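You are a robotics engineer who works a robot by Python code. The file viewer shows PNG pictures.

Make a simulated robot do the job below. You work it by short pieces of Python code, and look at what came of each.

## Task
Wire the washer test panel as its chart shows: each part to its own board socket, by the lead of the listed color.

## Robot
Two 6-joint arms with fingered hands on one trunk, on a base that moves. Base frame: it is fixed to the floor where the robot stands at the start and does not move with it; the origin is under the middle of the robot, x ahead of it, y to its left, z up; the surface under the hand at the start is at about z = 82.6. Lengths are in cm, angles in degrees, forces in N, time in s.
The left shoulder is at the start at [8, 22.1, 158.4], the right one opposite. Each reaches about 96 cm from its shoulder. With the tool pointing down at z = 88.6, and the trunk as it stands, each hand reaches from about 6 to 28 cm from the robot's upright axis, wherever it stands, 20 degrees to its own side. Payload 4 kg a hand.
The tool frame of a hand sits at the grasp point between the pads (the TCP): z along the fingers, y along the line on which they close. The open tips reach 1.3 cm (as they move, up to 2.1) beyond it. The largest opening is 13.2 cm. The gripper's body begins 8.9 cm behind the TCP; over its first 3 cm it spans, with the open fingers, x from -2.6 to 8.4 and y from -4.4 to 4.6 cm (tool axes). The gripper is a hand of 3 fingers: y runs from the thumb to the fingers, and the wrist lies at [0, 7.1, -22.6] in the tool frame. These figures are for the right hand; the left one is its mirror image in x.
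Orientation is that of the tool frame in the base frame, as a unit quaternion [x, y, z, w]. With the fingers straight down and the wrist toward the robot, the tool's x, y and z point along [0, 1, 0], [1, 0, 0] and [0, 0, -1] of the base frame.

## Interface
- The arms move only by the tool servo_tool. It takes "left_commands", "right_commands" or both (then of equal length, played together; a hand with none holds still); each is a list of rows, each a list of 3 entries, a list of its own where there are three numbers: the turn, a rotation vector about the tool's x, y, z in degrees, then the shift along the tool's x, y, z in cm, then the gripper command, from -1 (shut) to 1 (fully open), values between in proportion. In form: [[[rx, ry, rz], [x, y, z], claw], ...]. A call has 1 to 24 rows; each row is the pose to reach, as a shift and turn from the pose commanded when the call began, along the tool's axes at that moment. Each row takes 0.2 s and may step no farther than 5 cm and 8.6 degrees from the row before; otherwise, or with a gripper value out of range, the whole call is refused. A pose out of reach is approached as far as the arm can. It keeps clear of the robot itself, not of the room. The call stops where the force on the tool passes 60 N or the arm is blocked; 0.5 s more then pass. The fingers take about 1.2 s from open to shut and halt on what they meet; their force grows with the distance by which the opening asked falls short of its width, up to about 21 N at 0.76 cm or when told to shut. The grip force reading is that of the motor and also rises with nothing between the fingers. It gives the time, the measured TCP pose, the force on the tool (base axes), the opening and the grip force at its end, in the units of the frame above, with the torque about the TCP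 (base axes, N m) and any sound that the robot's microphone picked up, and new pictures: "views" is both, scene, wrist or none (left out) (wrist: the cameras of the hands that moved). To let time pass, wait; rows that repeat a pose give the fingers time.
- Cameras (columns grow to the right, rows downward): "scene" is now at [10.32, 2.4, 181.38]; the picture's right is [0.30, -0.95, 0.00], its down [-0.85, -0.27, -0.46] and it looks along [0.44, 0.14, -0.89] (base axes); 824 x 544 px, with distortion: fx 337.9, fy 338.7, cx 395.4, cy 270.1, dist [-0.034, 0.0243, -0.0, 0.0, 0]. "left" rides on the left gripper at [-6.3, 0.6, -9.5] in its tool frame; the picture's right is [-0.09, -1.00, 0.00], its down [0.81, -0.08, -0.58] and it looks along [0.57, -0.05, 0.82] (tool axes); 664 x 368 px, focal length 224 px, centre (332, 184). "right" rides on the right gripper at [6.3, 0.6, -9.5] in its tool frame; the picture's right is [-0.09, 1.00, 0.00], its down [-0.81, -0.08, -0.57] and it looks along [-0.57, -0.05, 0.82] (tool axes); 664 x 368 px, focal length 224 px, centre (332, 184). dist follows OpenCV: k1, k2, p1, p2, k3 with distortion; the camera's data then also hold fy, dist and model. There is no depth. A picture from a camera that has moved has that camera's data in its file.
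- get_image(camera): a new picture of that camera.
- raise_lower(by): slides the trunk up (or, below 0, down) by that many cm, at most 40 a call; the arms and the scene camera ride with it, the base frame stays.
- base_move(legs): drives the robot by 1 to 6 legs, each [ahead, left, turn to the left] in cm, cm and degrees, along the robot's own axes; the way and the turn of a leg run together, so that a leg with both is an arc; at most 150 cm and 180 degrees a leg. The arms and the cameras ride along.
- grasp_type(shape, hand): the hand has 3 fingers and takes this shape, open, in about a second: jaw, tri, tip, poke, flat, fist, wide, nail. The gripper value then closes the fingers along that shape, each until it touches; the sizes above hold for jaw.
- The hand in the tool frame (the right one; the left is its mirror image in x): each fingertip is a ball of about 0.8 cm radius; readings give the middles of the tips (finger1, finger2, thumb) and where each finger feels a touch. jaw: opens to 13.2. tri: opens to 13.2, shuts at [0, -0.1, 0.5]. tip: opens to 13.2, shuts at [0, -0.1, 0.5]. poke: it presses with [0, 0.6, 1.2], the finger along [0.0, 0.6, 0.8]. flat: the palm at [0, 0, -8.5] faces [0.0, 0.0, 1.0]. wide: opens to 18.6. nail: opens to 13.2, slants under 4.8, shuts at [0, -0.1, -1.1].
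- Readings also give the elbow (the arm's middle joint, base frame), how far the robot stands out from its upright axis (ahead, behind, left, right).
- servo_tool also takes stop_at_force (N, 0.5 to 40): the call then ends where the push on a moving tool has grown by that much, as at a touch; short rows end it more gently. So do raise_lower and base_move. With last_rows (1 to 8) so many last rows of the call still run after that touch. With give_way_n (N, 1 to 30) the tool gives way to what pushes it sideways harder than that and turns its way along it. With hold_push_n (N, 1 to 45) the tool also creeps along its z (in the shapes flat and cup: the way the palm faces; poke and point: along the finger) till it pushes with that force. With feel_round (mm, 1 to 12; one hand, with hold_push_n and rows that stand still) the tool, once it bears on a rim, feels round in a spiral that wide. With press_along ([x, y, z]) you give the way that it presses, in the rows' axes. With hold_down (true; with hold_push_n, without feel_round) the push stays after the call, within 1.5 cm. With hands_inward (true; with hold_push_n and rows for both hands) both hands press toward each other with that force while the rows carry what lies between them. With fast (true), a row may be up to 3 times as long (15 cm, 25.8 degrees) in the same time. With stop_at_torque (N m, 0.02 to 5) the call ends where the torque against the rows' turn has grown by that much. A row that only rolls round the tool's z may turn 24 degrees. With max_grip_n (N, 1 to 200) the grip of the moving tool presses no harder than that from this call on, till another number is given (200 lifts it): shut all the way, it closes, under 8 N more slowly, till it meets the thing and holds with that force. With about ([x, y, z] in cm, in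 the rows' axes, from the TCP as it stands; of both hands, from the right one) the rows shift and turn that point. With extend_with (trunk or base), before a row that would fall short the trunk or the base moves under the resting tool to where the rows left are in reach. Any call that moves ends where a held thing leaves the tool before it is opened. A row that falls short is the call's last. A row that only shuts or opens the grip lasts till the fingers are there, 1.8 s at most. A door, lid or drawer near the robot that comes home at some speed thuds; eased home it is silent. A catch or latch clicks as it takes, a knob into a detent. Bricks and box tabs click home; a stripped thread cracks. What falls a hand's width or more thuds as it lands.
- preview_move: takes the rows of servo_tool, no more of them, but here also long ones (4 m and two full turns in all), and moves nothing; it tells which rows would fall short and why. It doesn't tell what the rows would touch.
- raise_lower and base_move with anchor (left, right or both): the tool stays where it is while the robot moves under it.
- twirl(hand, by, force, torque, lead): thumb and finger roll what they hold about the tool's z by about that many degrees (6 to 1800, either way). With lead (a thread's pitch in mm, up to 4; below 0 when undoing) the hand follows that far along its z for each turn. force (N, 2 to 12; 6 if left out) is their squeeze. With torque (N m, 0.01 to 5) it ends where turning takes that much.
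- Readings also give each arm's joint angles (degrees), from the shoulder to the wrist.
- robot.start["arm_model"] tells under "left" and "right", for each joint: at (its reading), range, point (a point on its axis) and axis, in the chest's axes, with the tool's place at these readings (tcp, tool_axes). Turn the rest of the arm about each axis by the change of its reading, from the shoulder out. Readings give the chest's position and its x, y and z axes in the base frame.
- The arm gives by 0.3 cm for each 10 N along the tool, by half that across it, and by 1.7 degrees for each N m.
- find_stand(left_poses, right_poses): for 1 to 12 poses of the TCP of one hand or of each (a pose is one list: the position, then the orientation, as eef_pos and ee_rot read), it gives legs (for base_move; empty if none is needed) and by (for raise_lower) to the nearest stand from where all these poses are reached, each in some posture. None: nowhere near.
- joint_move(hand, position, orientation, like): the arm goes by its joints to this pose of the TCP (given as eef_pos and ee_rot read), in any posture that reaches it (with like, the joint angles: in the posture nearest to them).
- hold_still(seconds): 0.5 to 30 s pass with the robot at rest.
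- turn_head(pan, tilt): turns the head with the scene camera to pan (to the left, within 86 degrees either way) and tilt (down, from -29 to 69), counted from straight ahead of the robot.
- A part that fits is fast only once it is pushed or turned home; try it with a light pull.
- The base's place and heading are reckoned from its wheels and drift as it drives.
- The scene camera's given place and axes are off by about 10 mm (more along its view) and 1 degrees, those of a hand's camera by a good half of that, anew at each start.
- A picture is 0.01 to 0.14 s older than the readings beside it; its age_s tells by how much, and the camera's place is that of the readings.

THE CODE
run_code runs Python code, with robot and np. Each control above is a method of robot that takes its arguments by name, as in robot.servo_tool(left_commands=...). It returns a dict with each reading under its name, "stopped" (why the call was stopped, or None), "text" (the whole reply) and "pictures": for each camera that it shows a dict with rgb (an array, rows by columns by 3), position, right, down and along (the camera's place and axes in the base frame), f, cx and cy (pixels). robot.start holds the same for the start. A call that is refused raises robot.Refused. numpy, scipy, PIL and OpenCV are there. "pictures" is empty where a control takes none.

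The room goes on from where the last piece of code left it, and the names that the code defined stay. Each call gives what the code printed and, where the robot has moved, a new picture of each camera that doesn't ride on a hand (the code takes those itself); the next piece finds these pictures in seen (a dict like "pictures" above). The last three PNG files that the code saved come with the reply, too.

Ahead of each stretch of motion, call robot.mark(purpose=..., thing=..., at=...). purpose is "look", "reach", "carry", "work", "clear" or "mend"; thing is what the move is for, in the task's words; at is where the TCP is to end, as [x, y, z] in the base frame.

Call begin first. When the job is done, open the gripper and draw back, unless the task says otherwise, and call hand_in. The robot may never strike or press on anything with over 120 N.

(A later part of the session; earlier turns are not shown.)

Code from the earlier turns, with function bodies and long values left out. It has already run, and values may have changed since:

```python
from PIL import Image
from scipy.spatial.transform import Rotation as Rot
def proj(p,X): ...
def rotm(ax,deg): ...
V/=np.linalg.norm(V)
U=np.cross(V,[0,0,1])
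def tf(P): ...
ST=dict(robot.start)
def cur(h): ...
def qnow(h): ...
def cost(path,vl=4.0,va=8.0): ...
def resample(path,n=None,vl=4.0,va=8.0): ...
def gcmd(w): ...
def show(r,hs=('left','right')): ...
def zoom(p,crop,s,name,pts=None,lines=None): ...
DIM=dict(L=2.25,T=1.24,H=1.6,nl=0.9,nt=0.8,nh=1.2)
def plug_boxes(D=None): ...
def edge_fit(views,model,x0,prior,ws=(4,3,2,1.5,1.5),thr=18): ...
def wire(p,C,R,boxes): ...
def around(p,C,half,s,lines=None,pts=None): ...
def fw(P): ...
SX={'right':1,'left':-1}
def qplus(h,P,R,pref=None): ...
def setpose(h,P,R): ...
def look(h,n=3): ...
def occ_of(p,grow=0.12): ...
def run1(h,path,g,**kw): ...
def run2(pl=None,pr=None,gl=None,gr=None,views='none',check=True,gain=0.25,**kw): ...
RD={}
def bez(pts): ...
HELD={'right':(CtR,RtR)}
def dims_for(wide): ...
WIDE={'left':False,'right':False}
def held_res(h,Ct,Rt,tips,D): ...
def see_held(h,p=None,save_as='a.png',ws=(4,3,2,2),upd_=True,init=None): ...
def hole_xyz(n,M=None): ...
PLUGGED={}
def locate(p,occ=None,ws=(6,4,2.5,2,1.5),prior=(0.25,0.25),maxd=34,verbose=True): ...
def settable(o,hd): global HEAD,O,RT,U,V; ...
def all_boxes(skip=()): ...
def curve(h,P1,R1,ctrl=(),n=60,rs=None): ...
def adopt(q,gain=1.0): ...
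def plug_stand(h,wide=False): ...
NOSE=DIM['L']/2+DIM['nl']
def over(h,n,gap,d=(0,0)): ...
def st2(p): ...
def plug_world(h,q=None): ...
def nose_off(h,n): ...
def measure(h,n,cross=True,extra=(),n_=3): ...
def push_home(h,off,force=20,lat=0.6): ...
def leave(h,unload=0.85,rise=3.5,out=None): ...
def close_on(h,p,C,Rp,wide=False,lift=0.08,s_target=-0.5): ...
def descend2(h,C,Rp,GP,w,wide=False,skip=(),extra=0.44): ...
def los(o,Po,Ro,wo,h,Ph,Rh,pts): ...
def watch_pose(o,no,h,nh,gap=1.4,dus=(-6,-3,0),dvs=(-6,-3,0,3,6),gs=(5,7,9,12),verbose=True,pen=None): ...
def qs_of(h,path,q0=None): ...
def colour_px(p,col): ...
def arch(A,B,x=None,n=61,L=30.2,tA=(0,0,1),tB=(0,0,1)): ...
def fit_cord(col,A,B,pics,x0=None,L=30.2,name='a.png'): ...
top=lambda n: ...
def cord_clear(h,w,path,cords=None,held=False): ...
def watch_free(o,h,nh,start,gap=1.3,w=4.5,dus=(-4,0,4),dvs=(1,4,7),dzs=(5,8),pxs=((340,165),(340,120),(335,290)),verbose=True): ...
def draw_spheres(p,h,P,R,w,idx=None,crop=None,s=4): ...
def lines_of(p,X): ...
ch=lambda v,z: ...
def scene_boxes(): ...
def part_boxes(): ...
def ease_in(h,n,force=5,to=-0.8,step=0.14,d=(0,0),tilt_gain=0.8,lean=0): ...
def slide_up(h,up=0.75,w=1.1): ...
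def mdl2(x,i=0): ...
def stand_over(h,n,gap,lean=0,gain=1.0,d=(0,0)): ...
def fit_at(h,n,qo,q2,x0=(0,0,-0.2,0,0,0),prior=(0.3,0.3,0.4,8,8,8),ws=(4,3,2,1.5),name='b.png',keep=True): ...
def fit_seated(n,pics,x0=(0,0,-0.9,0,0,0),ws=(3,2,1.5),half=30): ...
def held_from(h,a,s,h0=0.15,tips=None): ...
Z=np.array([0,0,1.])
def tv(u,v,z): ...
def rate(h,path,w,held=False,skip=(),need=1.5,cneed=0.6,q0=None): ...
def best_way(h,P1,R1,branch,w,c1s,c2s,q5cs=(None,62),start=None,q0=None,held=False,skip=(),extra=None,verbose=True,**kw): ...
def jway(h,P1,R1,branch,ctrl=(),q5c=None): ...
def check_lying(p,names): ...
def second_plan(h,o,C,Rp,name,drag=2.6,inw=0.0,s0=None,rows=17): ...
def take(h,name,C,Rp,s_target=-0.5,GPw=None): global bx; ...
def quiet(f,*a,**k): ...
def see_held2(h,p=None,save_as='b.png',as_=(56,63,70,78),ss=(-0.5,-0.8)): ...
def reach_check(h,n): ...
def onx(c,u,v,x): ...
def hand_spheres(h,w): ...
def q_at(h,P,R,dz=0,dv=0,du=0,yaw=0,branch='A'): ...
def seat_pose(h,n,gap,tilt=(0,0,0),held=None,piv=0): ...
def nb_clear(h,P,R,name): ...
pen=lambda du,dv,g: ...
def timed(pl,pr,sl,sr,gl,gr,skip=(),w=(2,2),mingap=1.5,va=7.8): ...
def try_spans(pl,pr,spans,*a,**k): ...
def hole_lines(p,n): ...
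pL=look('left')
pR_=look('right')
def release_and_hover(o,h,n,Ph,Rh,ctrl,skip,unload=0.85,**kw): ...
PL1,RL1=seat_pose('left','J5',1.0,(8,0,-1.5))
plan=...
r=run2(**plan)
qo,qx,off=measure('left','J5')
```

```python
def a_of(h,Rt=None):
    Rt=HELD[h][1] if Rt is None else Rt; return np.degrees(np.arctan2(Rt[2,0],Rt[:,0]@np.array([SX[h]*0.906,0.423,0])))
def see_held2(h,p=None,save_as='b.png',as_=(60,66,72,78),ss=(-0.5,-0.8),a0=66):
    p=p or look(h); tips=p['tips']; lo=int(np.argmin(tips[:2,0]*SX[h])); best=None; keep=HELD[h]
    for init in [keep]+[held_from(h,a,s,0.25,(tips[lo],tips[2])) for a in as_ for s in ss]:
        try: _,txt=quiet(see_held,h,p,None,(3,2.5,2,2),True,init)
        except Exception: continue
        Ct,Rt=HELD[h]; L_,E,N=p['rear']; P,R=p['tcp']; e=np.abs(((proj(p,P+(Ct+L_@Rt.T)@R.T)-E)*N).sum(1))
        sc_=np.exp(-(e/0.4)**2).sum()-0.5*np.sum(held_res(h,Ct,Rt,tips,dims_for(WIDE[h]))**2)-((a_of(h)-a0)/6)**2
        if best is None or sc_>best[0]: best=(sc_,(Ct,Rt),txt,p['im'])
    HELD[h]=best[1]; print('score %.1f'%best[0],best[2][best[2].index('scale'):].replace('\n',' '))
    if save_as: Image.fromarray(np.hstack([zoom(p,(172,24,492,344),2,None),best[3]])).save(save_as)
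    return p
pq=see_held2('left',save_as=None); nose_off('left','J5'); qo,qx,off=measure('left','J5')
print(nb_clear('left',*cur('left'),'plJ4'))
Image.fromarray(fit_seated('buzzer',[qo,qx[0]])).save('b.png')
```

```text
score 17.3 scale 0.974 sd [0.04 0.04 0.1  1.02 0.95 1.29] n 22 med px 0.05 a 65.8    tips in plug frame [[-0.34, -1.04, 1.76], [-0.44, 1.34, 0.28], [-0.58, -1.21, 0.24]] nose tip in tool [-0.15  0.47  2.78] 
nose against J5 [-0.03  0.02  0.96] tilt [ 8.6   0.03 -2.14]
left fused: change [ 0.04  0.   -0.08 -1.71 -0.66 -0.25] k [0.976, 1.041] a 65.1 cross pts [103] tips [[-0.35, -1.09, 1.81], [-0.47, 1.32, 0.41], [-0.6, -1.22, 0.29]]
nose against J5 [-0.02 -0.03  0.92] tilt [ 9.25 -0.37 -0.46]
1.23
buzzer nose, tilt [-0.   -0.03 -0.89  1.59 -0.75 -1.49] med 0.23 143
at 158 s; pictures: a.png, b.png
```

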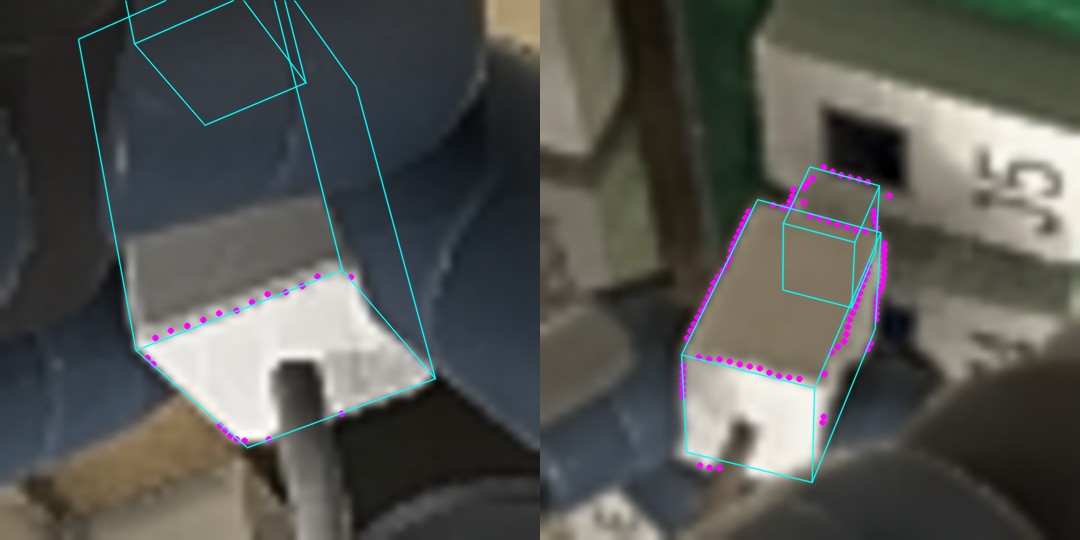

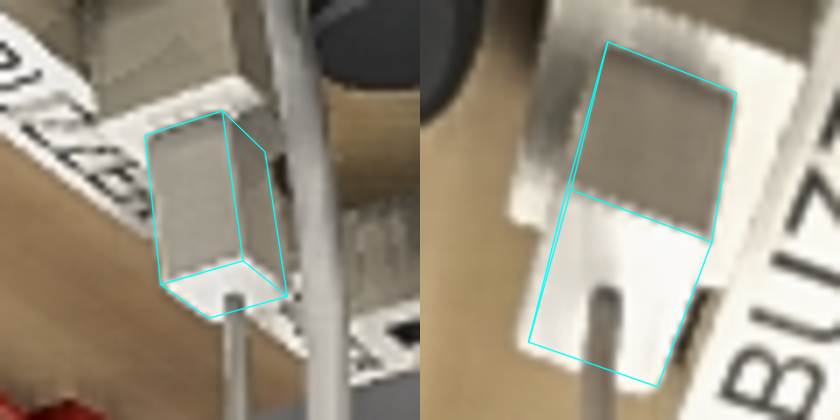

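```python
def ease_in2(h,n,tilt,force=4.5,to=-0.7,step=0.14):
    P,R=cur(h); C,Rw=plug_world(h); g0=(tf(C+Rw[:,0]*NOSE)-hole_xyz(n))[2]; at=lambda g:seat_pose(h,n,g,tilt)
    g=min(g0,0.35); path=resample([(P,R),at(g)],max(2,int(np.ceil((g0-g)/0.4)),int(np.ceil(np.degrees(Rot.from_matrix(R.T@at(g)[1]).magnitude())/3))))
    while g>to+1e-6: g=max(to,g-step); path.append(at(g))
    r=run1(h,path,-1,stop_at_force=force); print('rows',len(path),'|',(r['stopped'] or '')[:22],'F',r[h+'_contact_force'],'heard',r.get('heard'),'touch',r.get(h+'_touch')); return r
robot.mark(purpose='work',thing='white plug into J5',at=[float(x) for x in over('left','J5',-0.9)[0]])
r=ease_in2('left','J5',(8.5,0,-0.5))
qo,qx,off=measure('left','J5'); print(nb_clear('left',*cur('left'),'plJ4'),qnow('left').round(0))
Image.fromarray(around(qo,fw(top('J4')),60,6)).save('b.png')
```

```text
rows 10 | stopped in row 10 (lef F [-0.5, -0.1, 1.6] heard None touch [[-1.51, 1.96, -0.41], [0.9, 0.66, 0.37], [0.15, -0.5, 0.3]]
left fused: change [-0.01 -0.01  0.04  0.37 -1.5   1.41] k [0.985, 1.073] a 63.7 cross pts [104] tips [[-0.36, -1.17, 1.68], [-0.49, 1.17, 0.25], [-0.61, -1.19, 0.27]]
nose against J5 [-0.06  0.14 -0.14] tilt [10.    1.57 -0.77]
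0.27 [-25.  13.   0.  61.  32. -31. 157.]
at 161 s; pictures: scene, a.png, b.png
```

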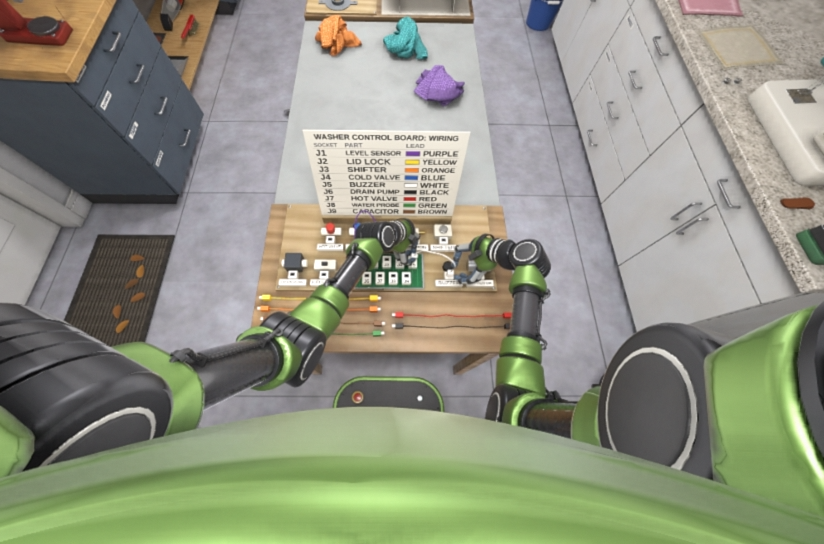

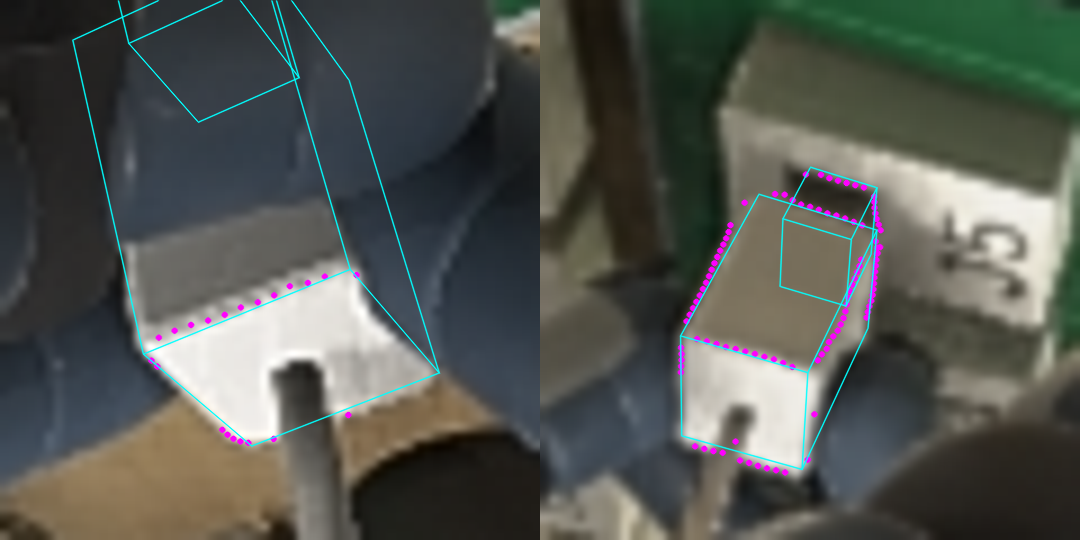

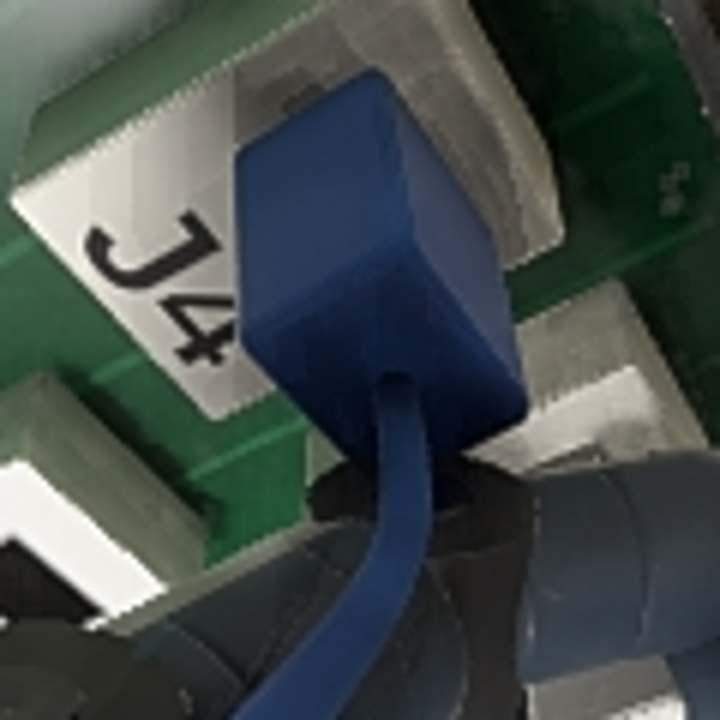

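```python
P,R=cur('left'); print('touch at',tf(P+R@np.array(ST['left_touch'][0])),'DIP',tf(P+R@hand_spheres('left',0.8)[23,:3]))
def pivoted(h,d,held=None):
    """the hold after the plug has turned by d about the pinch line (a grows by d)"""
    Ct,Rt=held or HELD[h]; tips=np.array(ST[h+'_fingertips']); lo=int(np.argmin(tips[:2,0]*SX[h])); G=(tips[lo]+tips[2])/2
    Rn=Rt@rotm([0,1,0],d); return G+Rn@(Rt.T@(Ct-G)),Rn
print(a_of('left'),a_of('left',pivoted('left',10)[1]))
for g,t,d in((-0.14,10,0),(-0.4,12.5,1.5),(-0.6,10,7),(-0.85,7,11),(-0.85,6,14),(-0.85,5,16)):
    for yaw in(-0.8,-3):
        P1,R1=seat_pose('left','J5',g,(t,1,yaw),pivoted('left',d)); print((g,t,d,yaw),nb_clear('left',P1,R1,'plJ4'),q_at('left',P1,R1).round(0),tf(P1),end=' | ')
    print()
Image.fromarray(fit_seated('J4',[qo])).save('b.png')
```

```text
touch at [27.05 -5.13 87.95] DIP [27.07 -5.21 88.95]
63.73839569840109 73.68125122389075
(-0.14, 10, 0, -0.8) 0.35 [-25.  13.   0.  61.  32. -30. 157.] [27.92 -7.62 88.19] | (-0.14, 10, 0, -3) 0.35 [-24.  14.   0.  60.  35. -31. 152.] [27.95 -7.63 88.19] | 
(-0.4, 12.5, 1.5, -0.8) 0.4 [-26.  14.   0.  60.  23. -31. 163.] [27.92 -7.74 87.96] | (-0.4, 12.5, 1.5, -3) 0.39 [-26.  15.   0.  59.  27. -32. 159.] [27.95 -7.76 87.96] | 
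(-0.6, 10, 7, -0.8) 0.32 [-28.  15.   0.  60.  18. -31. 168.] [27.93 -7.64 87.8 ] | (-0.6, 10, 7, -3) 0.32 [-27.  15.   0.  59.  21. -32. 163.] [27.95 -7.66 87.8 ] | 
(-0.85, 7, 11, -0.8) 0.1 [-28.  15.   0.  59.  16. -31. 169.] [27.93 -7.51 87.57] | (-0.85, 7, 11, -3) 0.09 [-27.  16.   0.  58.  19. -32. 164.] [27.95 -7.52 87.56] | 
(-0.85, 6, 14, -0.8) 0.15 [-29.  16.   0.  59.  12. -32. 171.] [27.93 -7.47 87.59] | (-0.85, 6, 14, -3) 0.15 [-28.  16.   0.  58.  15. -33. 167.] [27.95 -7.49 87.58] | 
(-0.85, 5, 16, -0.8) 0.16 [-29.  16.   0.  59.  10. -33. 173.] [27.93 -7.43 87.59] | (-0.85, 5, 16, -3) 0.16 [-29.  16.   0.  58.  13. -33. 168.] [27.95 -7.45 87.59] | 
J4 nose, tilt [ 0.12  0.16 -0.51  1.92  2.16  1.71] med 0.09 69
at 161 s; pictures: b.png
```

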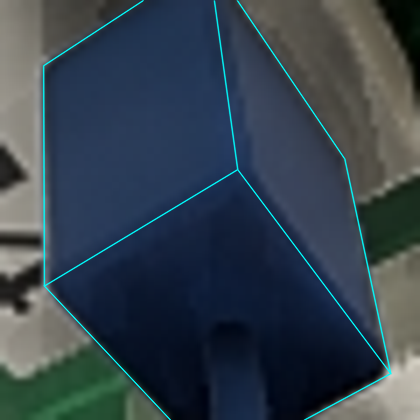

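```python
hd0=HELD['left']
def keyrows(h,n,keys,hd):
    rows=[]
    for (k0,*A),(k1,*B_) in zip(keys,keys[1:]):
        for i in range(1,k1-k0+1):
            g,t,d,lean,yaw,dv=np.array(A)+(np.array(B_)-np.array(A))*i/(k1-k0); P,R=seat_pose(h,n,g,(t,lean,yaw),pivoted(h,d,hd)); rows.append((P+V*dv,R))
    return rows
rows=keyrows('left','J5',[(0,-0.14,10,0,1.5,-0.8,0.14),(3,-0.55,12,2,1,-1.5,0.05),(7,-0.95,9.5,9,0.5,-2,0.05)],hd0)
r=run1('left',rows,-1,stop_at_force=14,gain=0.0); print((r['stopped'] or '')[:30],r['left_contact_force'],r.get('heard'),r.get('left_touch'),r['left_fingertips'],qnow('left').round(0))
cmd=cur('left'); setpose('left',*RD['left']); HELD['left']=pivoted('left',7,hd0)
qo,qx,off=measure('left','J5'); print(nb_clear('left',*cur('left'),'plJ4'))
Image.fromarray(around(qo,fw(top('J4')),60,6)).save('b.png')
```

```text
[-3.3, -1.9, 10.3] None [None, [0.88, 0.66, 0.37], [0.21, -0.53, 0.23]] [[-1.14, -0.24, -0.14], [1.23, 1.03, 0.39], [0.01, -0.99, 0.26]] [-28.  15.   0.  58.  17. -32. 167.]
left fused: change [-0.12 -0.01  0.1  -0.32 -5.32  1.15] k [0.981, 1.051] a 65.5 cross pts [102] tips [[-0.29, -1.16, 1.62], [-0.32, 1.18, 0.2], [-0.5, -1.18, 0.21]]
nose against J5 [ 0.05  0.09 -0.32] tilt [16.54  1.3  -1.19]
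0.59
at 163 s; pictures: scene, a.png, b.png
```

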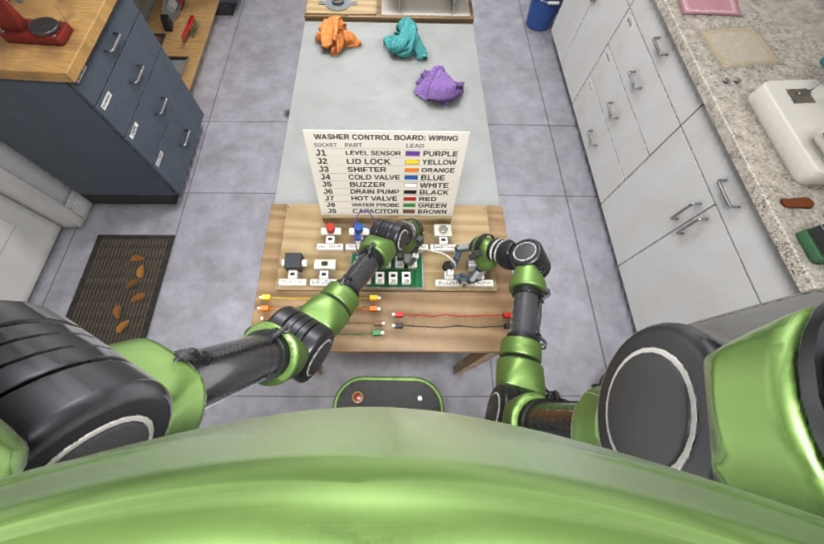

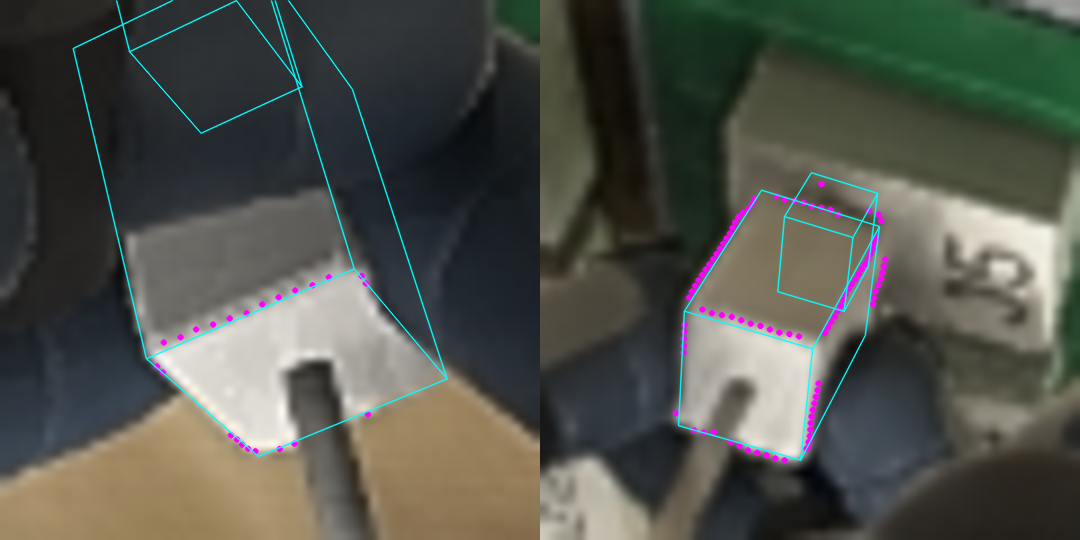

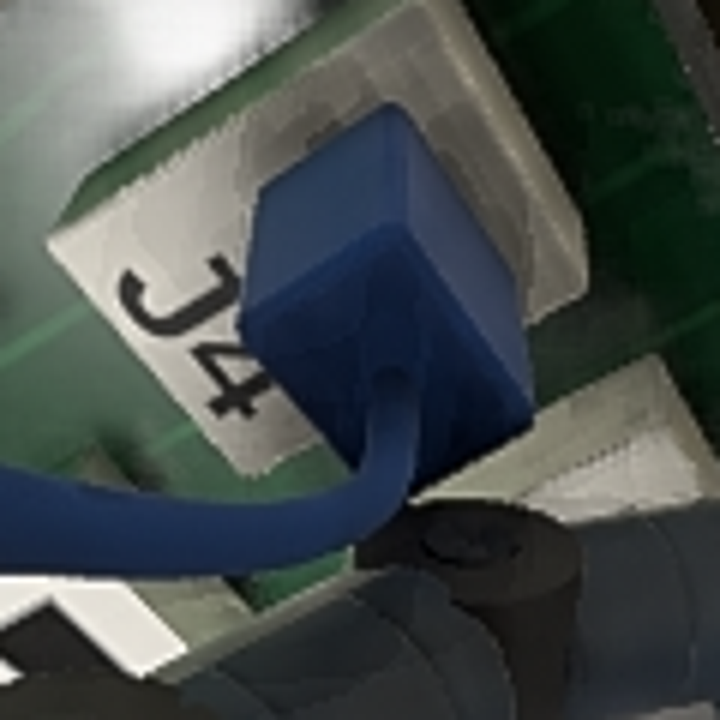

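```python
true0=cur('left'); hd1=HELD['left']; setpose('left',*cmd); P,R=cur('left')
rows=[(P+tv(-0.08,0.66,0.22)*t,R) for t in(0.15,0.32,0.5,0.68,0.85,1.0)]
r=run1('left',rows,-1,stop_at_force=8,gain=0.0); print((r['stopped'] or '')[:30],RT.T@np.array(r['left_contact_force']),r.get('heard'),r.get('left_touch'),r['left_fingertips'],qnow('left').round(0))
cmd=cur('left'); setpose('left',*RD['left']); HELD['left']=pivoted('left',5,hd1)
pq=see_held2('left',save_as=None,a0=71); qo,qx,off=measure('left','J5'); print(nb_clear('left',*cur('left'),'plJ4'))
Image.fromarray(around(qo,fw(top('J4')),60,6)).save('b.png')
```

```text
[-1.31 -7.81  7.5 ] None [None, [0.86, 0.68, 0.35], [0.31, -0.6, 0.29]] [[-1.14, -0.24, -0.14], [1.23, 1.03, 0.39], [0.06, -0.99, 0.27]] [-28.  14.   0.  60.  17. -32. 166.]
score 18.4 scale 0.963 sd [0.06 0.04 0.1  0.93 0.96 1.41] n 25 med px 0.1 a 77.8    tips in plug frame [[-0.56, -1.15, 1.72], [-0.36, 1.2, 0.32], [-0.46, -1.14, 0.25]] nose tip in tool [0.4  0.09 2.81] 
left fused: change [ 0.04  0.04 -0.02 -1.39 -1.87  2.96] k [0.968, 1.025] a 76.3 cross pts [110] tips [[-0.61, -1.2, 1.74], [-0.33, 1.17, 0.38], [-0.55, -1.16, 0.26]]
nose against J5 [-0.02 -0.06 -0.31] tilt [5.74 2.45 0.28]
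0.35
at 164 s; pictures: scene, a.png, b.png
```

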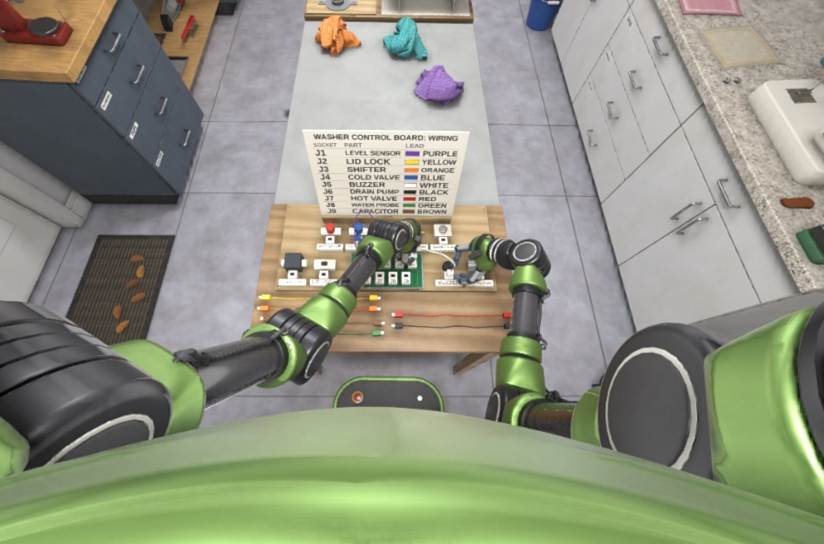

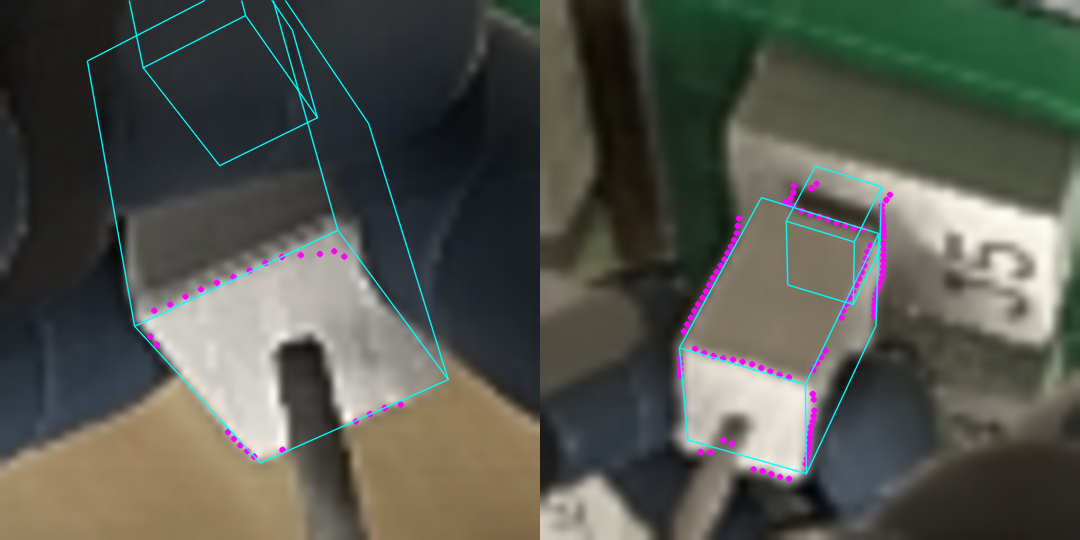

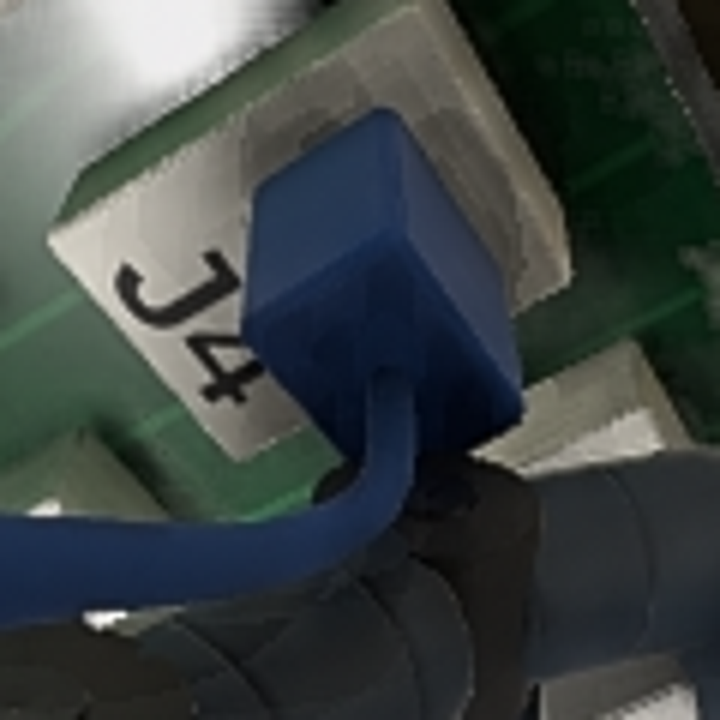

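```python
hd2=HELD['left']; Ptrue,Rtrue=cur('left'); C,Rw=plug_world('left'); tip=C+Rw[:,0]*NOSE
setpose('left',*cmd); P,R=cur('left'); rows=[]
for i in range(1,10):
    k=min(1,i/3); dR=Rot.from_rotvec(k*np.radians(2.0*U-1.0*V-1.5*Z)).as_matrix()
    rows.append((P+(dR-np.eye(3))@(Ptrue-tip)-V*0.13*k-Z*1.15*i/9,dR@R))
print(q_at('left',*rows[-1]).round(0))
r=run1('left',rows,-1,stop_at_force=18,gain=0.0); print((r['stopped'] or '')[:30],RT.T@np.array(r['left_contact_force']),r.get('heard'),r.get('left_touch'),r['left_fingertips'],qnow('left').round(0))
q2=adopt(locate(look('right',4),verbose=False)); qo=look('left')
Image.fromarray(np.hstack([fit_seated('J5',[q2],x0=(0,0,-0.75,7,0,0)),around(qo,fw(top('J4')),42,5)])).save('b.png')
```

```text
[-28.  16.   0.  57.  15. -30. 165.]
!! pose off left [-0.   -0.4   0.86]
 [-4.44 -2.75 19.8 ] None [[-1.72, 2.35, -0.86], [0.85, 0.89, 0.44], [0.26, -0.38, 0.08]] [[-1.14, -0.24, -0.14], [1.17, 1.4, 0.44], [-0.01, -0.86, 0.15]] [-29.  15.   0.  59.  15. -32. 167.]
J5 nose, tilt [-0.08 -0.88 -0.06  8.41 -5.17 -2.53] med 0.26 88
at 167 s; pictures: scene, b.png
```

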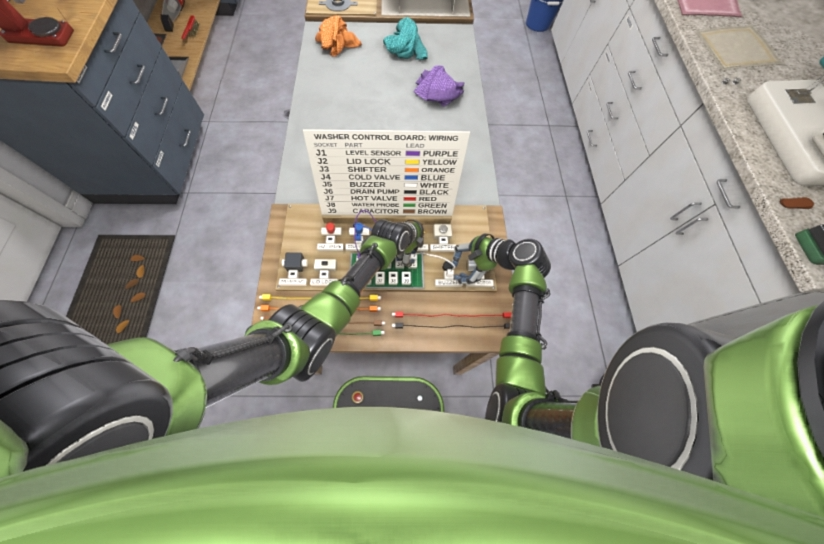

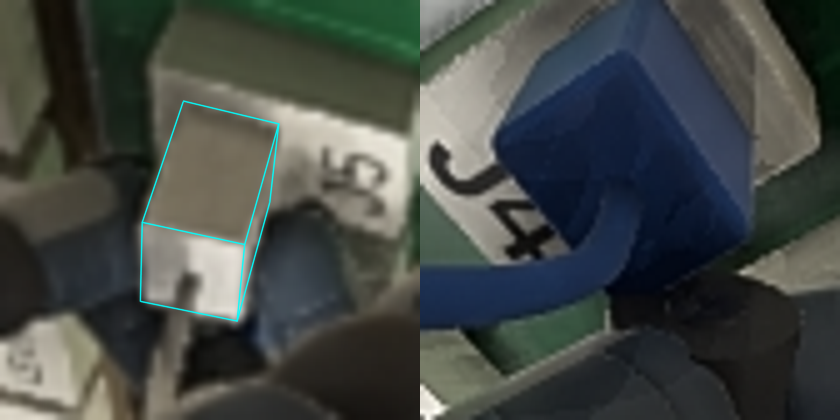

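```python
print(tf(cur('left')[0]),tf(rows[-1][0])); cmd=rows[-1]
setpose('left',*RD['left'])
qo,qx,off=measure('left','J5'); print(nb_clear('left',*cur('left'),'plJ4'))
P,R=cur('left'); print('touch at',tf(P+R@np.array(ST['left_touch'][0])))
Image.fromarray(fit_seated('J4',[qo],x0=(0,0,-0.85,-6,-4,0),ws=(8,6,4,2,1.5),half=50)).save('b.png')
Image.fromarray(np.vstack([qo['rgb'],qx[0]['rgb']])).resize((996,1104)).save('c.png')
```

```text
[27.94 -7.57 87.38] [27.8  -7.16 86.57]
left fused: change [ 0.02  0.08 -0.16 -3.9   6.31 -8.55] k [0.958, 1.021] a 81.0 cross pts [67] tips [[-0.62, -1.5, 1.73], [-0.52, 1.25, 0.82], [-0.53, -1.29, 0.43]]
nose against J5 [ 0.18 -0.47 -1.  ] tilt [ 1.39 -6.99  2.  ]
0.04
touch at [27.01 -4.72 87.94]
J4 nose, tilt [ 0.14  0.26 -0.19 -2.79  2.14 10.77] med 0.2 71
at 167 s; pictures: a.png, b.png, c.png
```

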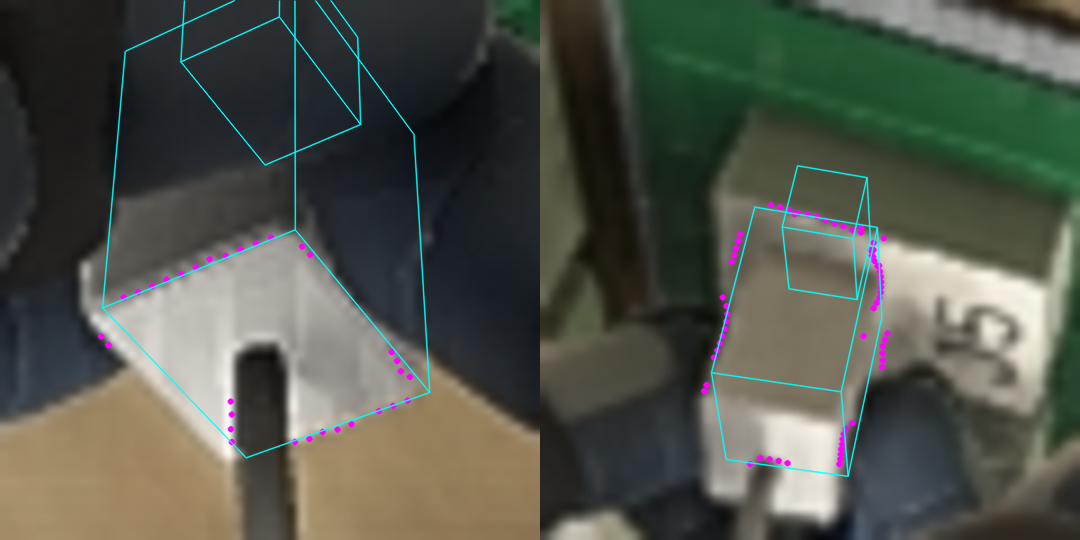

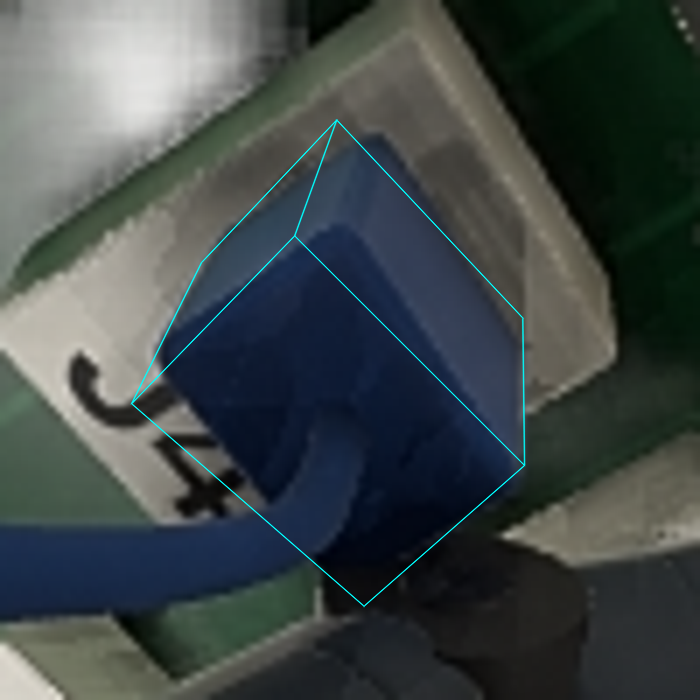

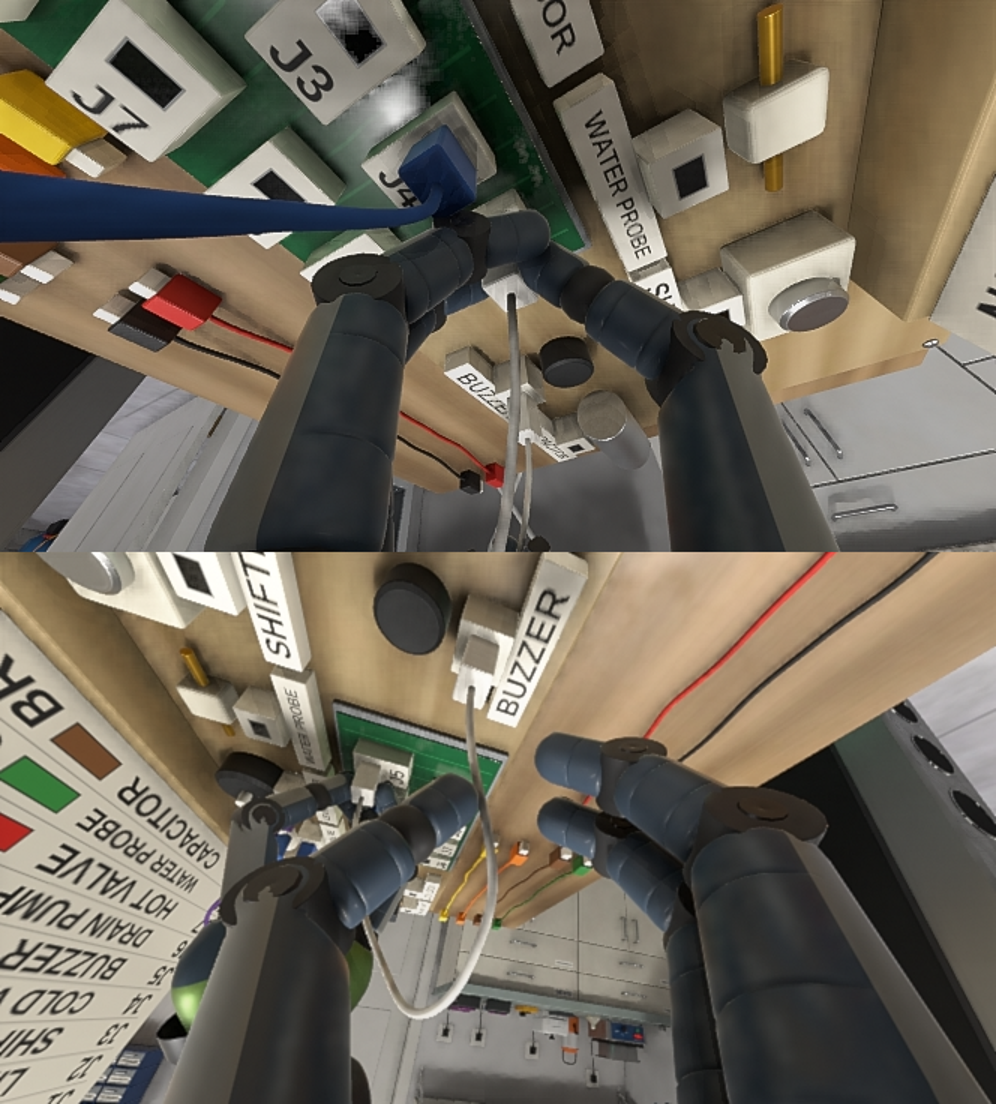

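```python
def fit_tied(n,pics,t0s,d0=-0.75,dsd=0.3,ws=(5,3,2,1.5),half=40,s=6):
    Rs=plug_stand('left'); tip0=fw(hole_xyz(n)); bb=plug_boxes(dict(DIM,T=DIM['T']*0.97))[:1]
    def m(x,i=0):
        Rw=RT@Rot.from_rotvec(x[1:4],degrees=True).as_matrix()@RT.T@Rs
        return tip0+Rw[:,0]*(-x[0]-NOSE)-Z*0+Rw[:,0]*0+ (Rw[:,0]+Z)*(x[0]*0.5),Rw,bb
    occ=sum([occ_of(p,0.08) for p in pics if 'hand' in p],[]); res=[]
    for t0 in t0s:
        x,info=edge_fit([(p,occ) for p in pics],m,[d0,*t0],np.array([dsd,6,6,3]),ws); res.append((info['med']/np.sqrt(max(info['n'],1)),x,info))
    res.sort(key=lambda r:r[0]); _,x,info=res[0]; C,Rw,_=m(x); print(n,'depth, tilt',x,'med',round(info['med'],2),info['n'])
    return np.hstack([around(p,C,half,s,wire(p,C,Rw,bb)) for p in pics])
i1=fit_tied('J5',[qx[0]],[(7,0,0),(3,-4,0),(10,3,0)],half=24,s=10)
i2=fit_tied('J4',[qo],[(-10,0,0),(-6,-4,0),(-12,4,0),(-14,0,3)],d0=-0.82,dsd=0.05,ws=(7,5,3,2,1.5),half=48,s=5)
Image.fromarray(np.vstack([np.hstack([i1,i2]),np.hstack([around(qx[0],fw(hole_xyz('J5')+[0,0,1.2]),24,10),around(qo,fw(hole_xyz('J4')+[0,0,1.2]),48,5)])])).save('b.png')
```

```text
J5 depth, tilt [-0.81  5.17 -1.16 -0.69] med 0.22 83
J4 depth, tilt [-0.32 -7.97  5.6   0.47] med 0.13 75
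at 167 s; pictures: b.png
```

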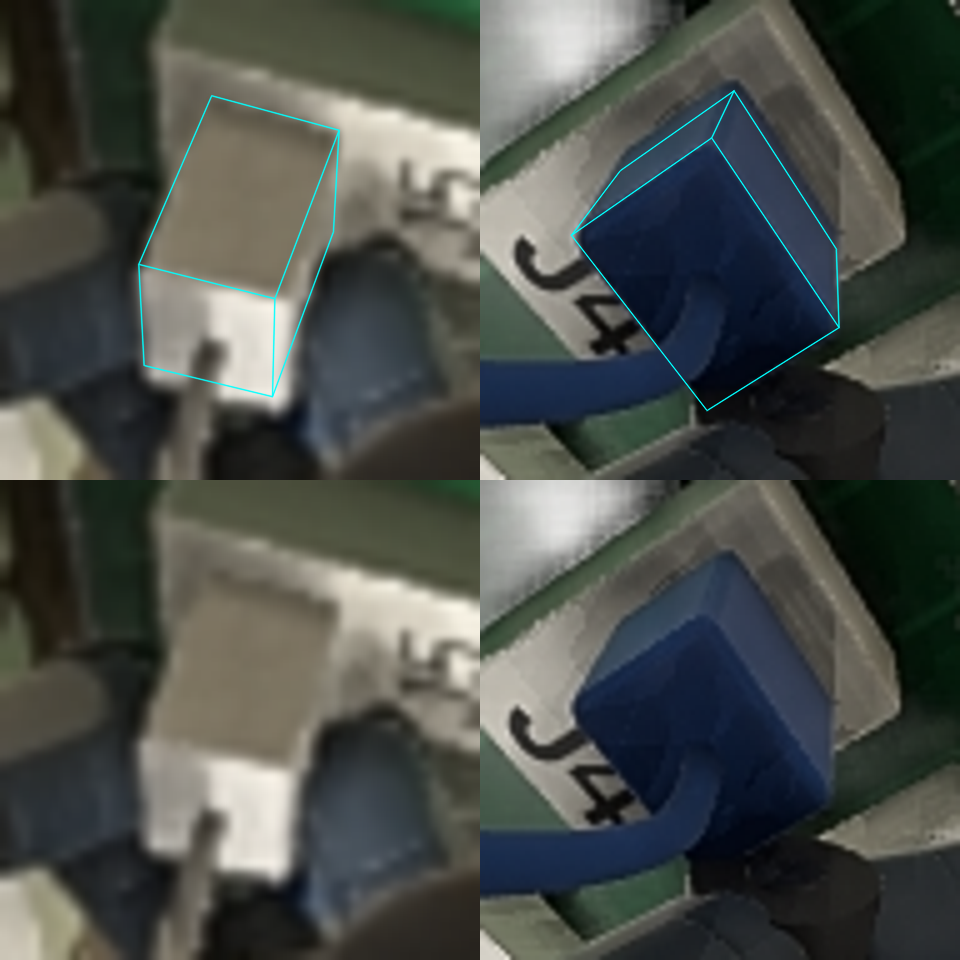

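```python
setpose('left',*cmd); P,R=cur('left')
robot.mark(purpose='mend',thing='white plug in J5',at=[float(x) for x in P+Z*1.6])
rows=[(P+tv(0.05,-0.2,0.45),R),(P+tv(0.05,-0.42,0.85),R),(P+tv(-0.1,-0.5,1.1),R),(P+tv(-0.15,-0.4,1.45),R),(P+tv(-0.15,-0.2,1.65),R)]
r=run1('left',rows,[-1]+[gcmd(1.55)]*4,gain=0.3); print(RT.T@np.array(r['left_contact_force']),r.get('heard'),r.get('left_touch'),r['left_fingertips'])
q2=adopt(locate(look('right',4),verbose=False)); qo=adopt(locate(look('left',4),verbose=False))
x=fit_at('left','J5',qo,q2,x0=(0,0,-0.7,6,0,0),prior=(0.08,0.08,0.3,5,5,3),keep=False,ws=(4,3,2,1.5))
Image.fromarray(fit_tied('J4',[qo],[(-8,5,0),(0,0,0),(-4,2,0)],d0=-0.82,dsd=0.05,ws=(7,5,3,2,1.5),half=48,s=8)).save('c.png')
```

```text
[ 1.23  0.44 -0.9 ] snap [None, [0.68, 1.0, 0.36], [0.33, -0.5, 0.18]] [[-1.15, 0.1, -0.11], [1.12, 1.54, 0.44], [-0.04, -1.06, 0.14]]
nose, tilt [-0.07  0.11 -0.71  3.08 -4.76  3.1 ] med 0.29 100 tips [[-1.11, -1.14, 1.59], [-0.94, 1.43, 0.65], [-1.08, -1.35, -0.02]]
J4 depth, tilt [-0.34 -7.74  3.79 -0.06] med 0.1 76
at 168 s; pictures: scene, b.png, c.png
```

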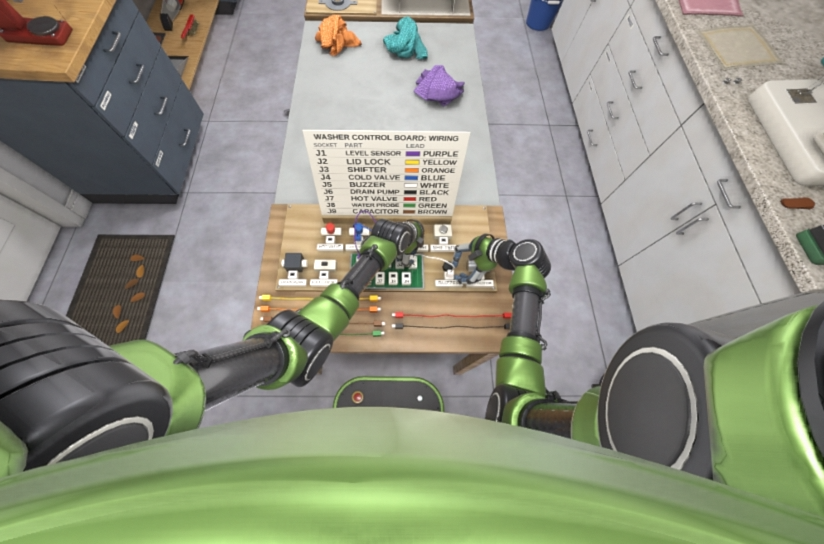

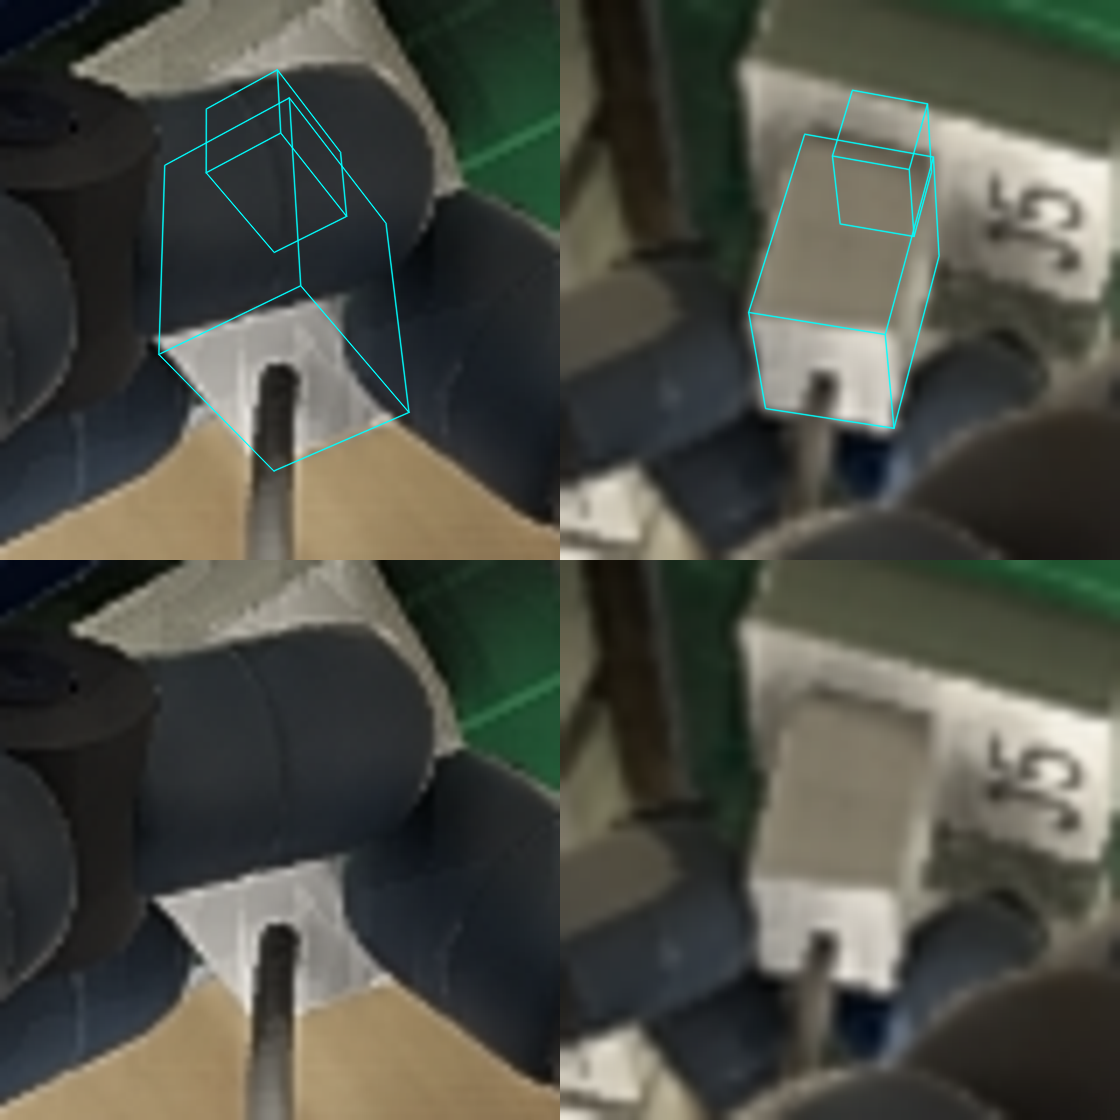

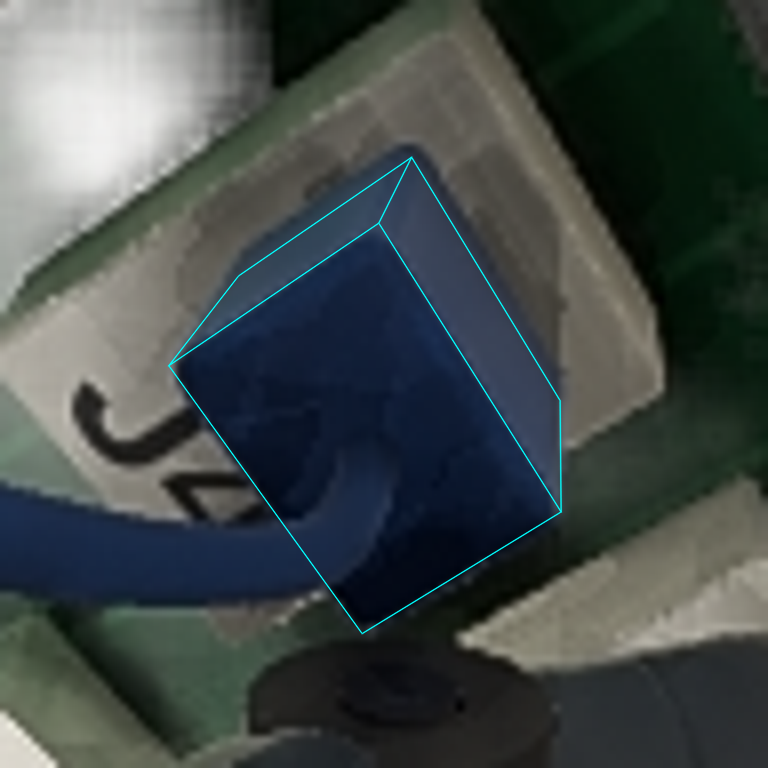

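```python
P,R=cur('left')
rows=[(P+tv(0.05,0.03,0.1),R),(P+tv(0.1,0.05,0.1),R),(P+tv(0.1,0.05,0.1),R)]+[(P+tv(0.12,0.06,0.1-0.15*i),R) for i in range(1,6)]
robot.mark(purpose='work',thing='white plug in J5',at=[float(x) for x in rows[-1][0]])
r=run1('left',rows,-1,stop_at_force=15,gain=0.0); print((r['stopped'] or '')[:30],RT.T@np.array(r['left_contact_force']),r.get('heard'),r.get('left_touch'),r['left_fingertips'],r['left_gripper_force'])
q2=adopt(locate(look('right',4),verbose=False)); qo=look('left')
Image.fromarray(np.hstack([fit_tied('J5',[q2],[(3,-2,0),(0,0,0)],d0=-0.85,half=24,s=10),around(qo,fw(top('J4')),48,5)])).save('b.png')
```

```text
[-1.85  1.47 10.3 ] None [None, [1.0, 1.03, 0.34], [0.09, -0.39, 0.04]] [[-1.25, -0.21, 0.12], [1.26, 1.38, 0.3], [0.14, -0.79, 0.06]] 20.9
J5 depth, tilt [-0.86 -0.1  -4.82  3.45] med 0.2 81
at 170 s; pictures: scene, b.png
```

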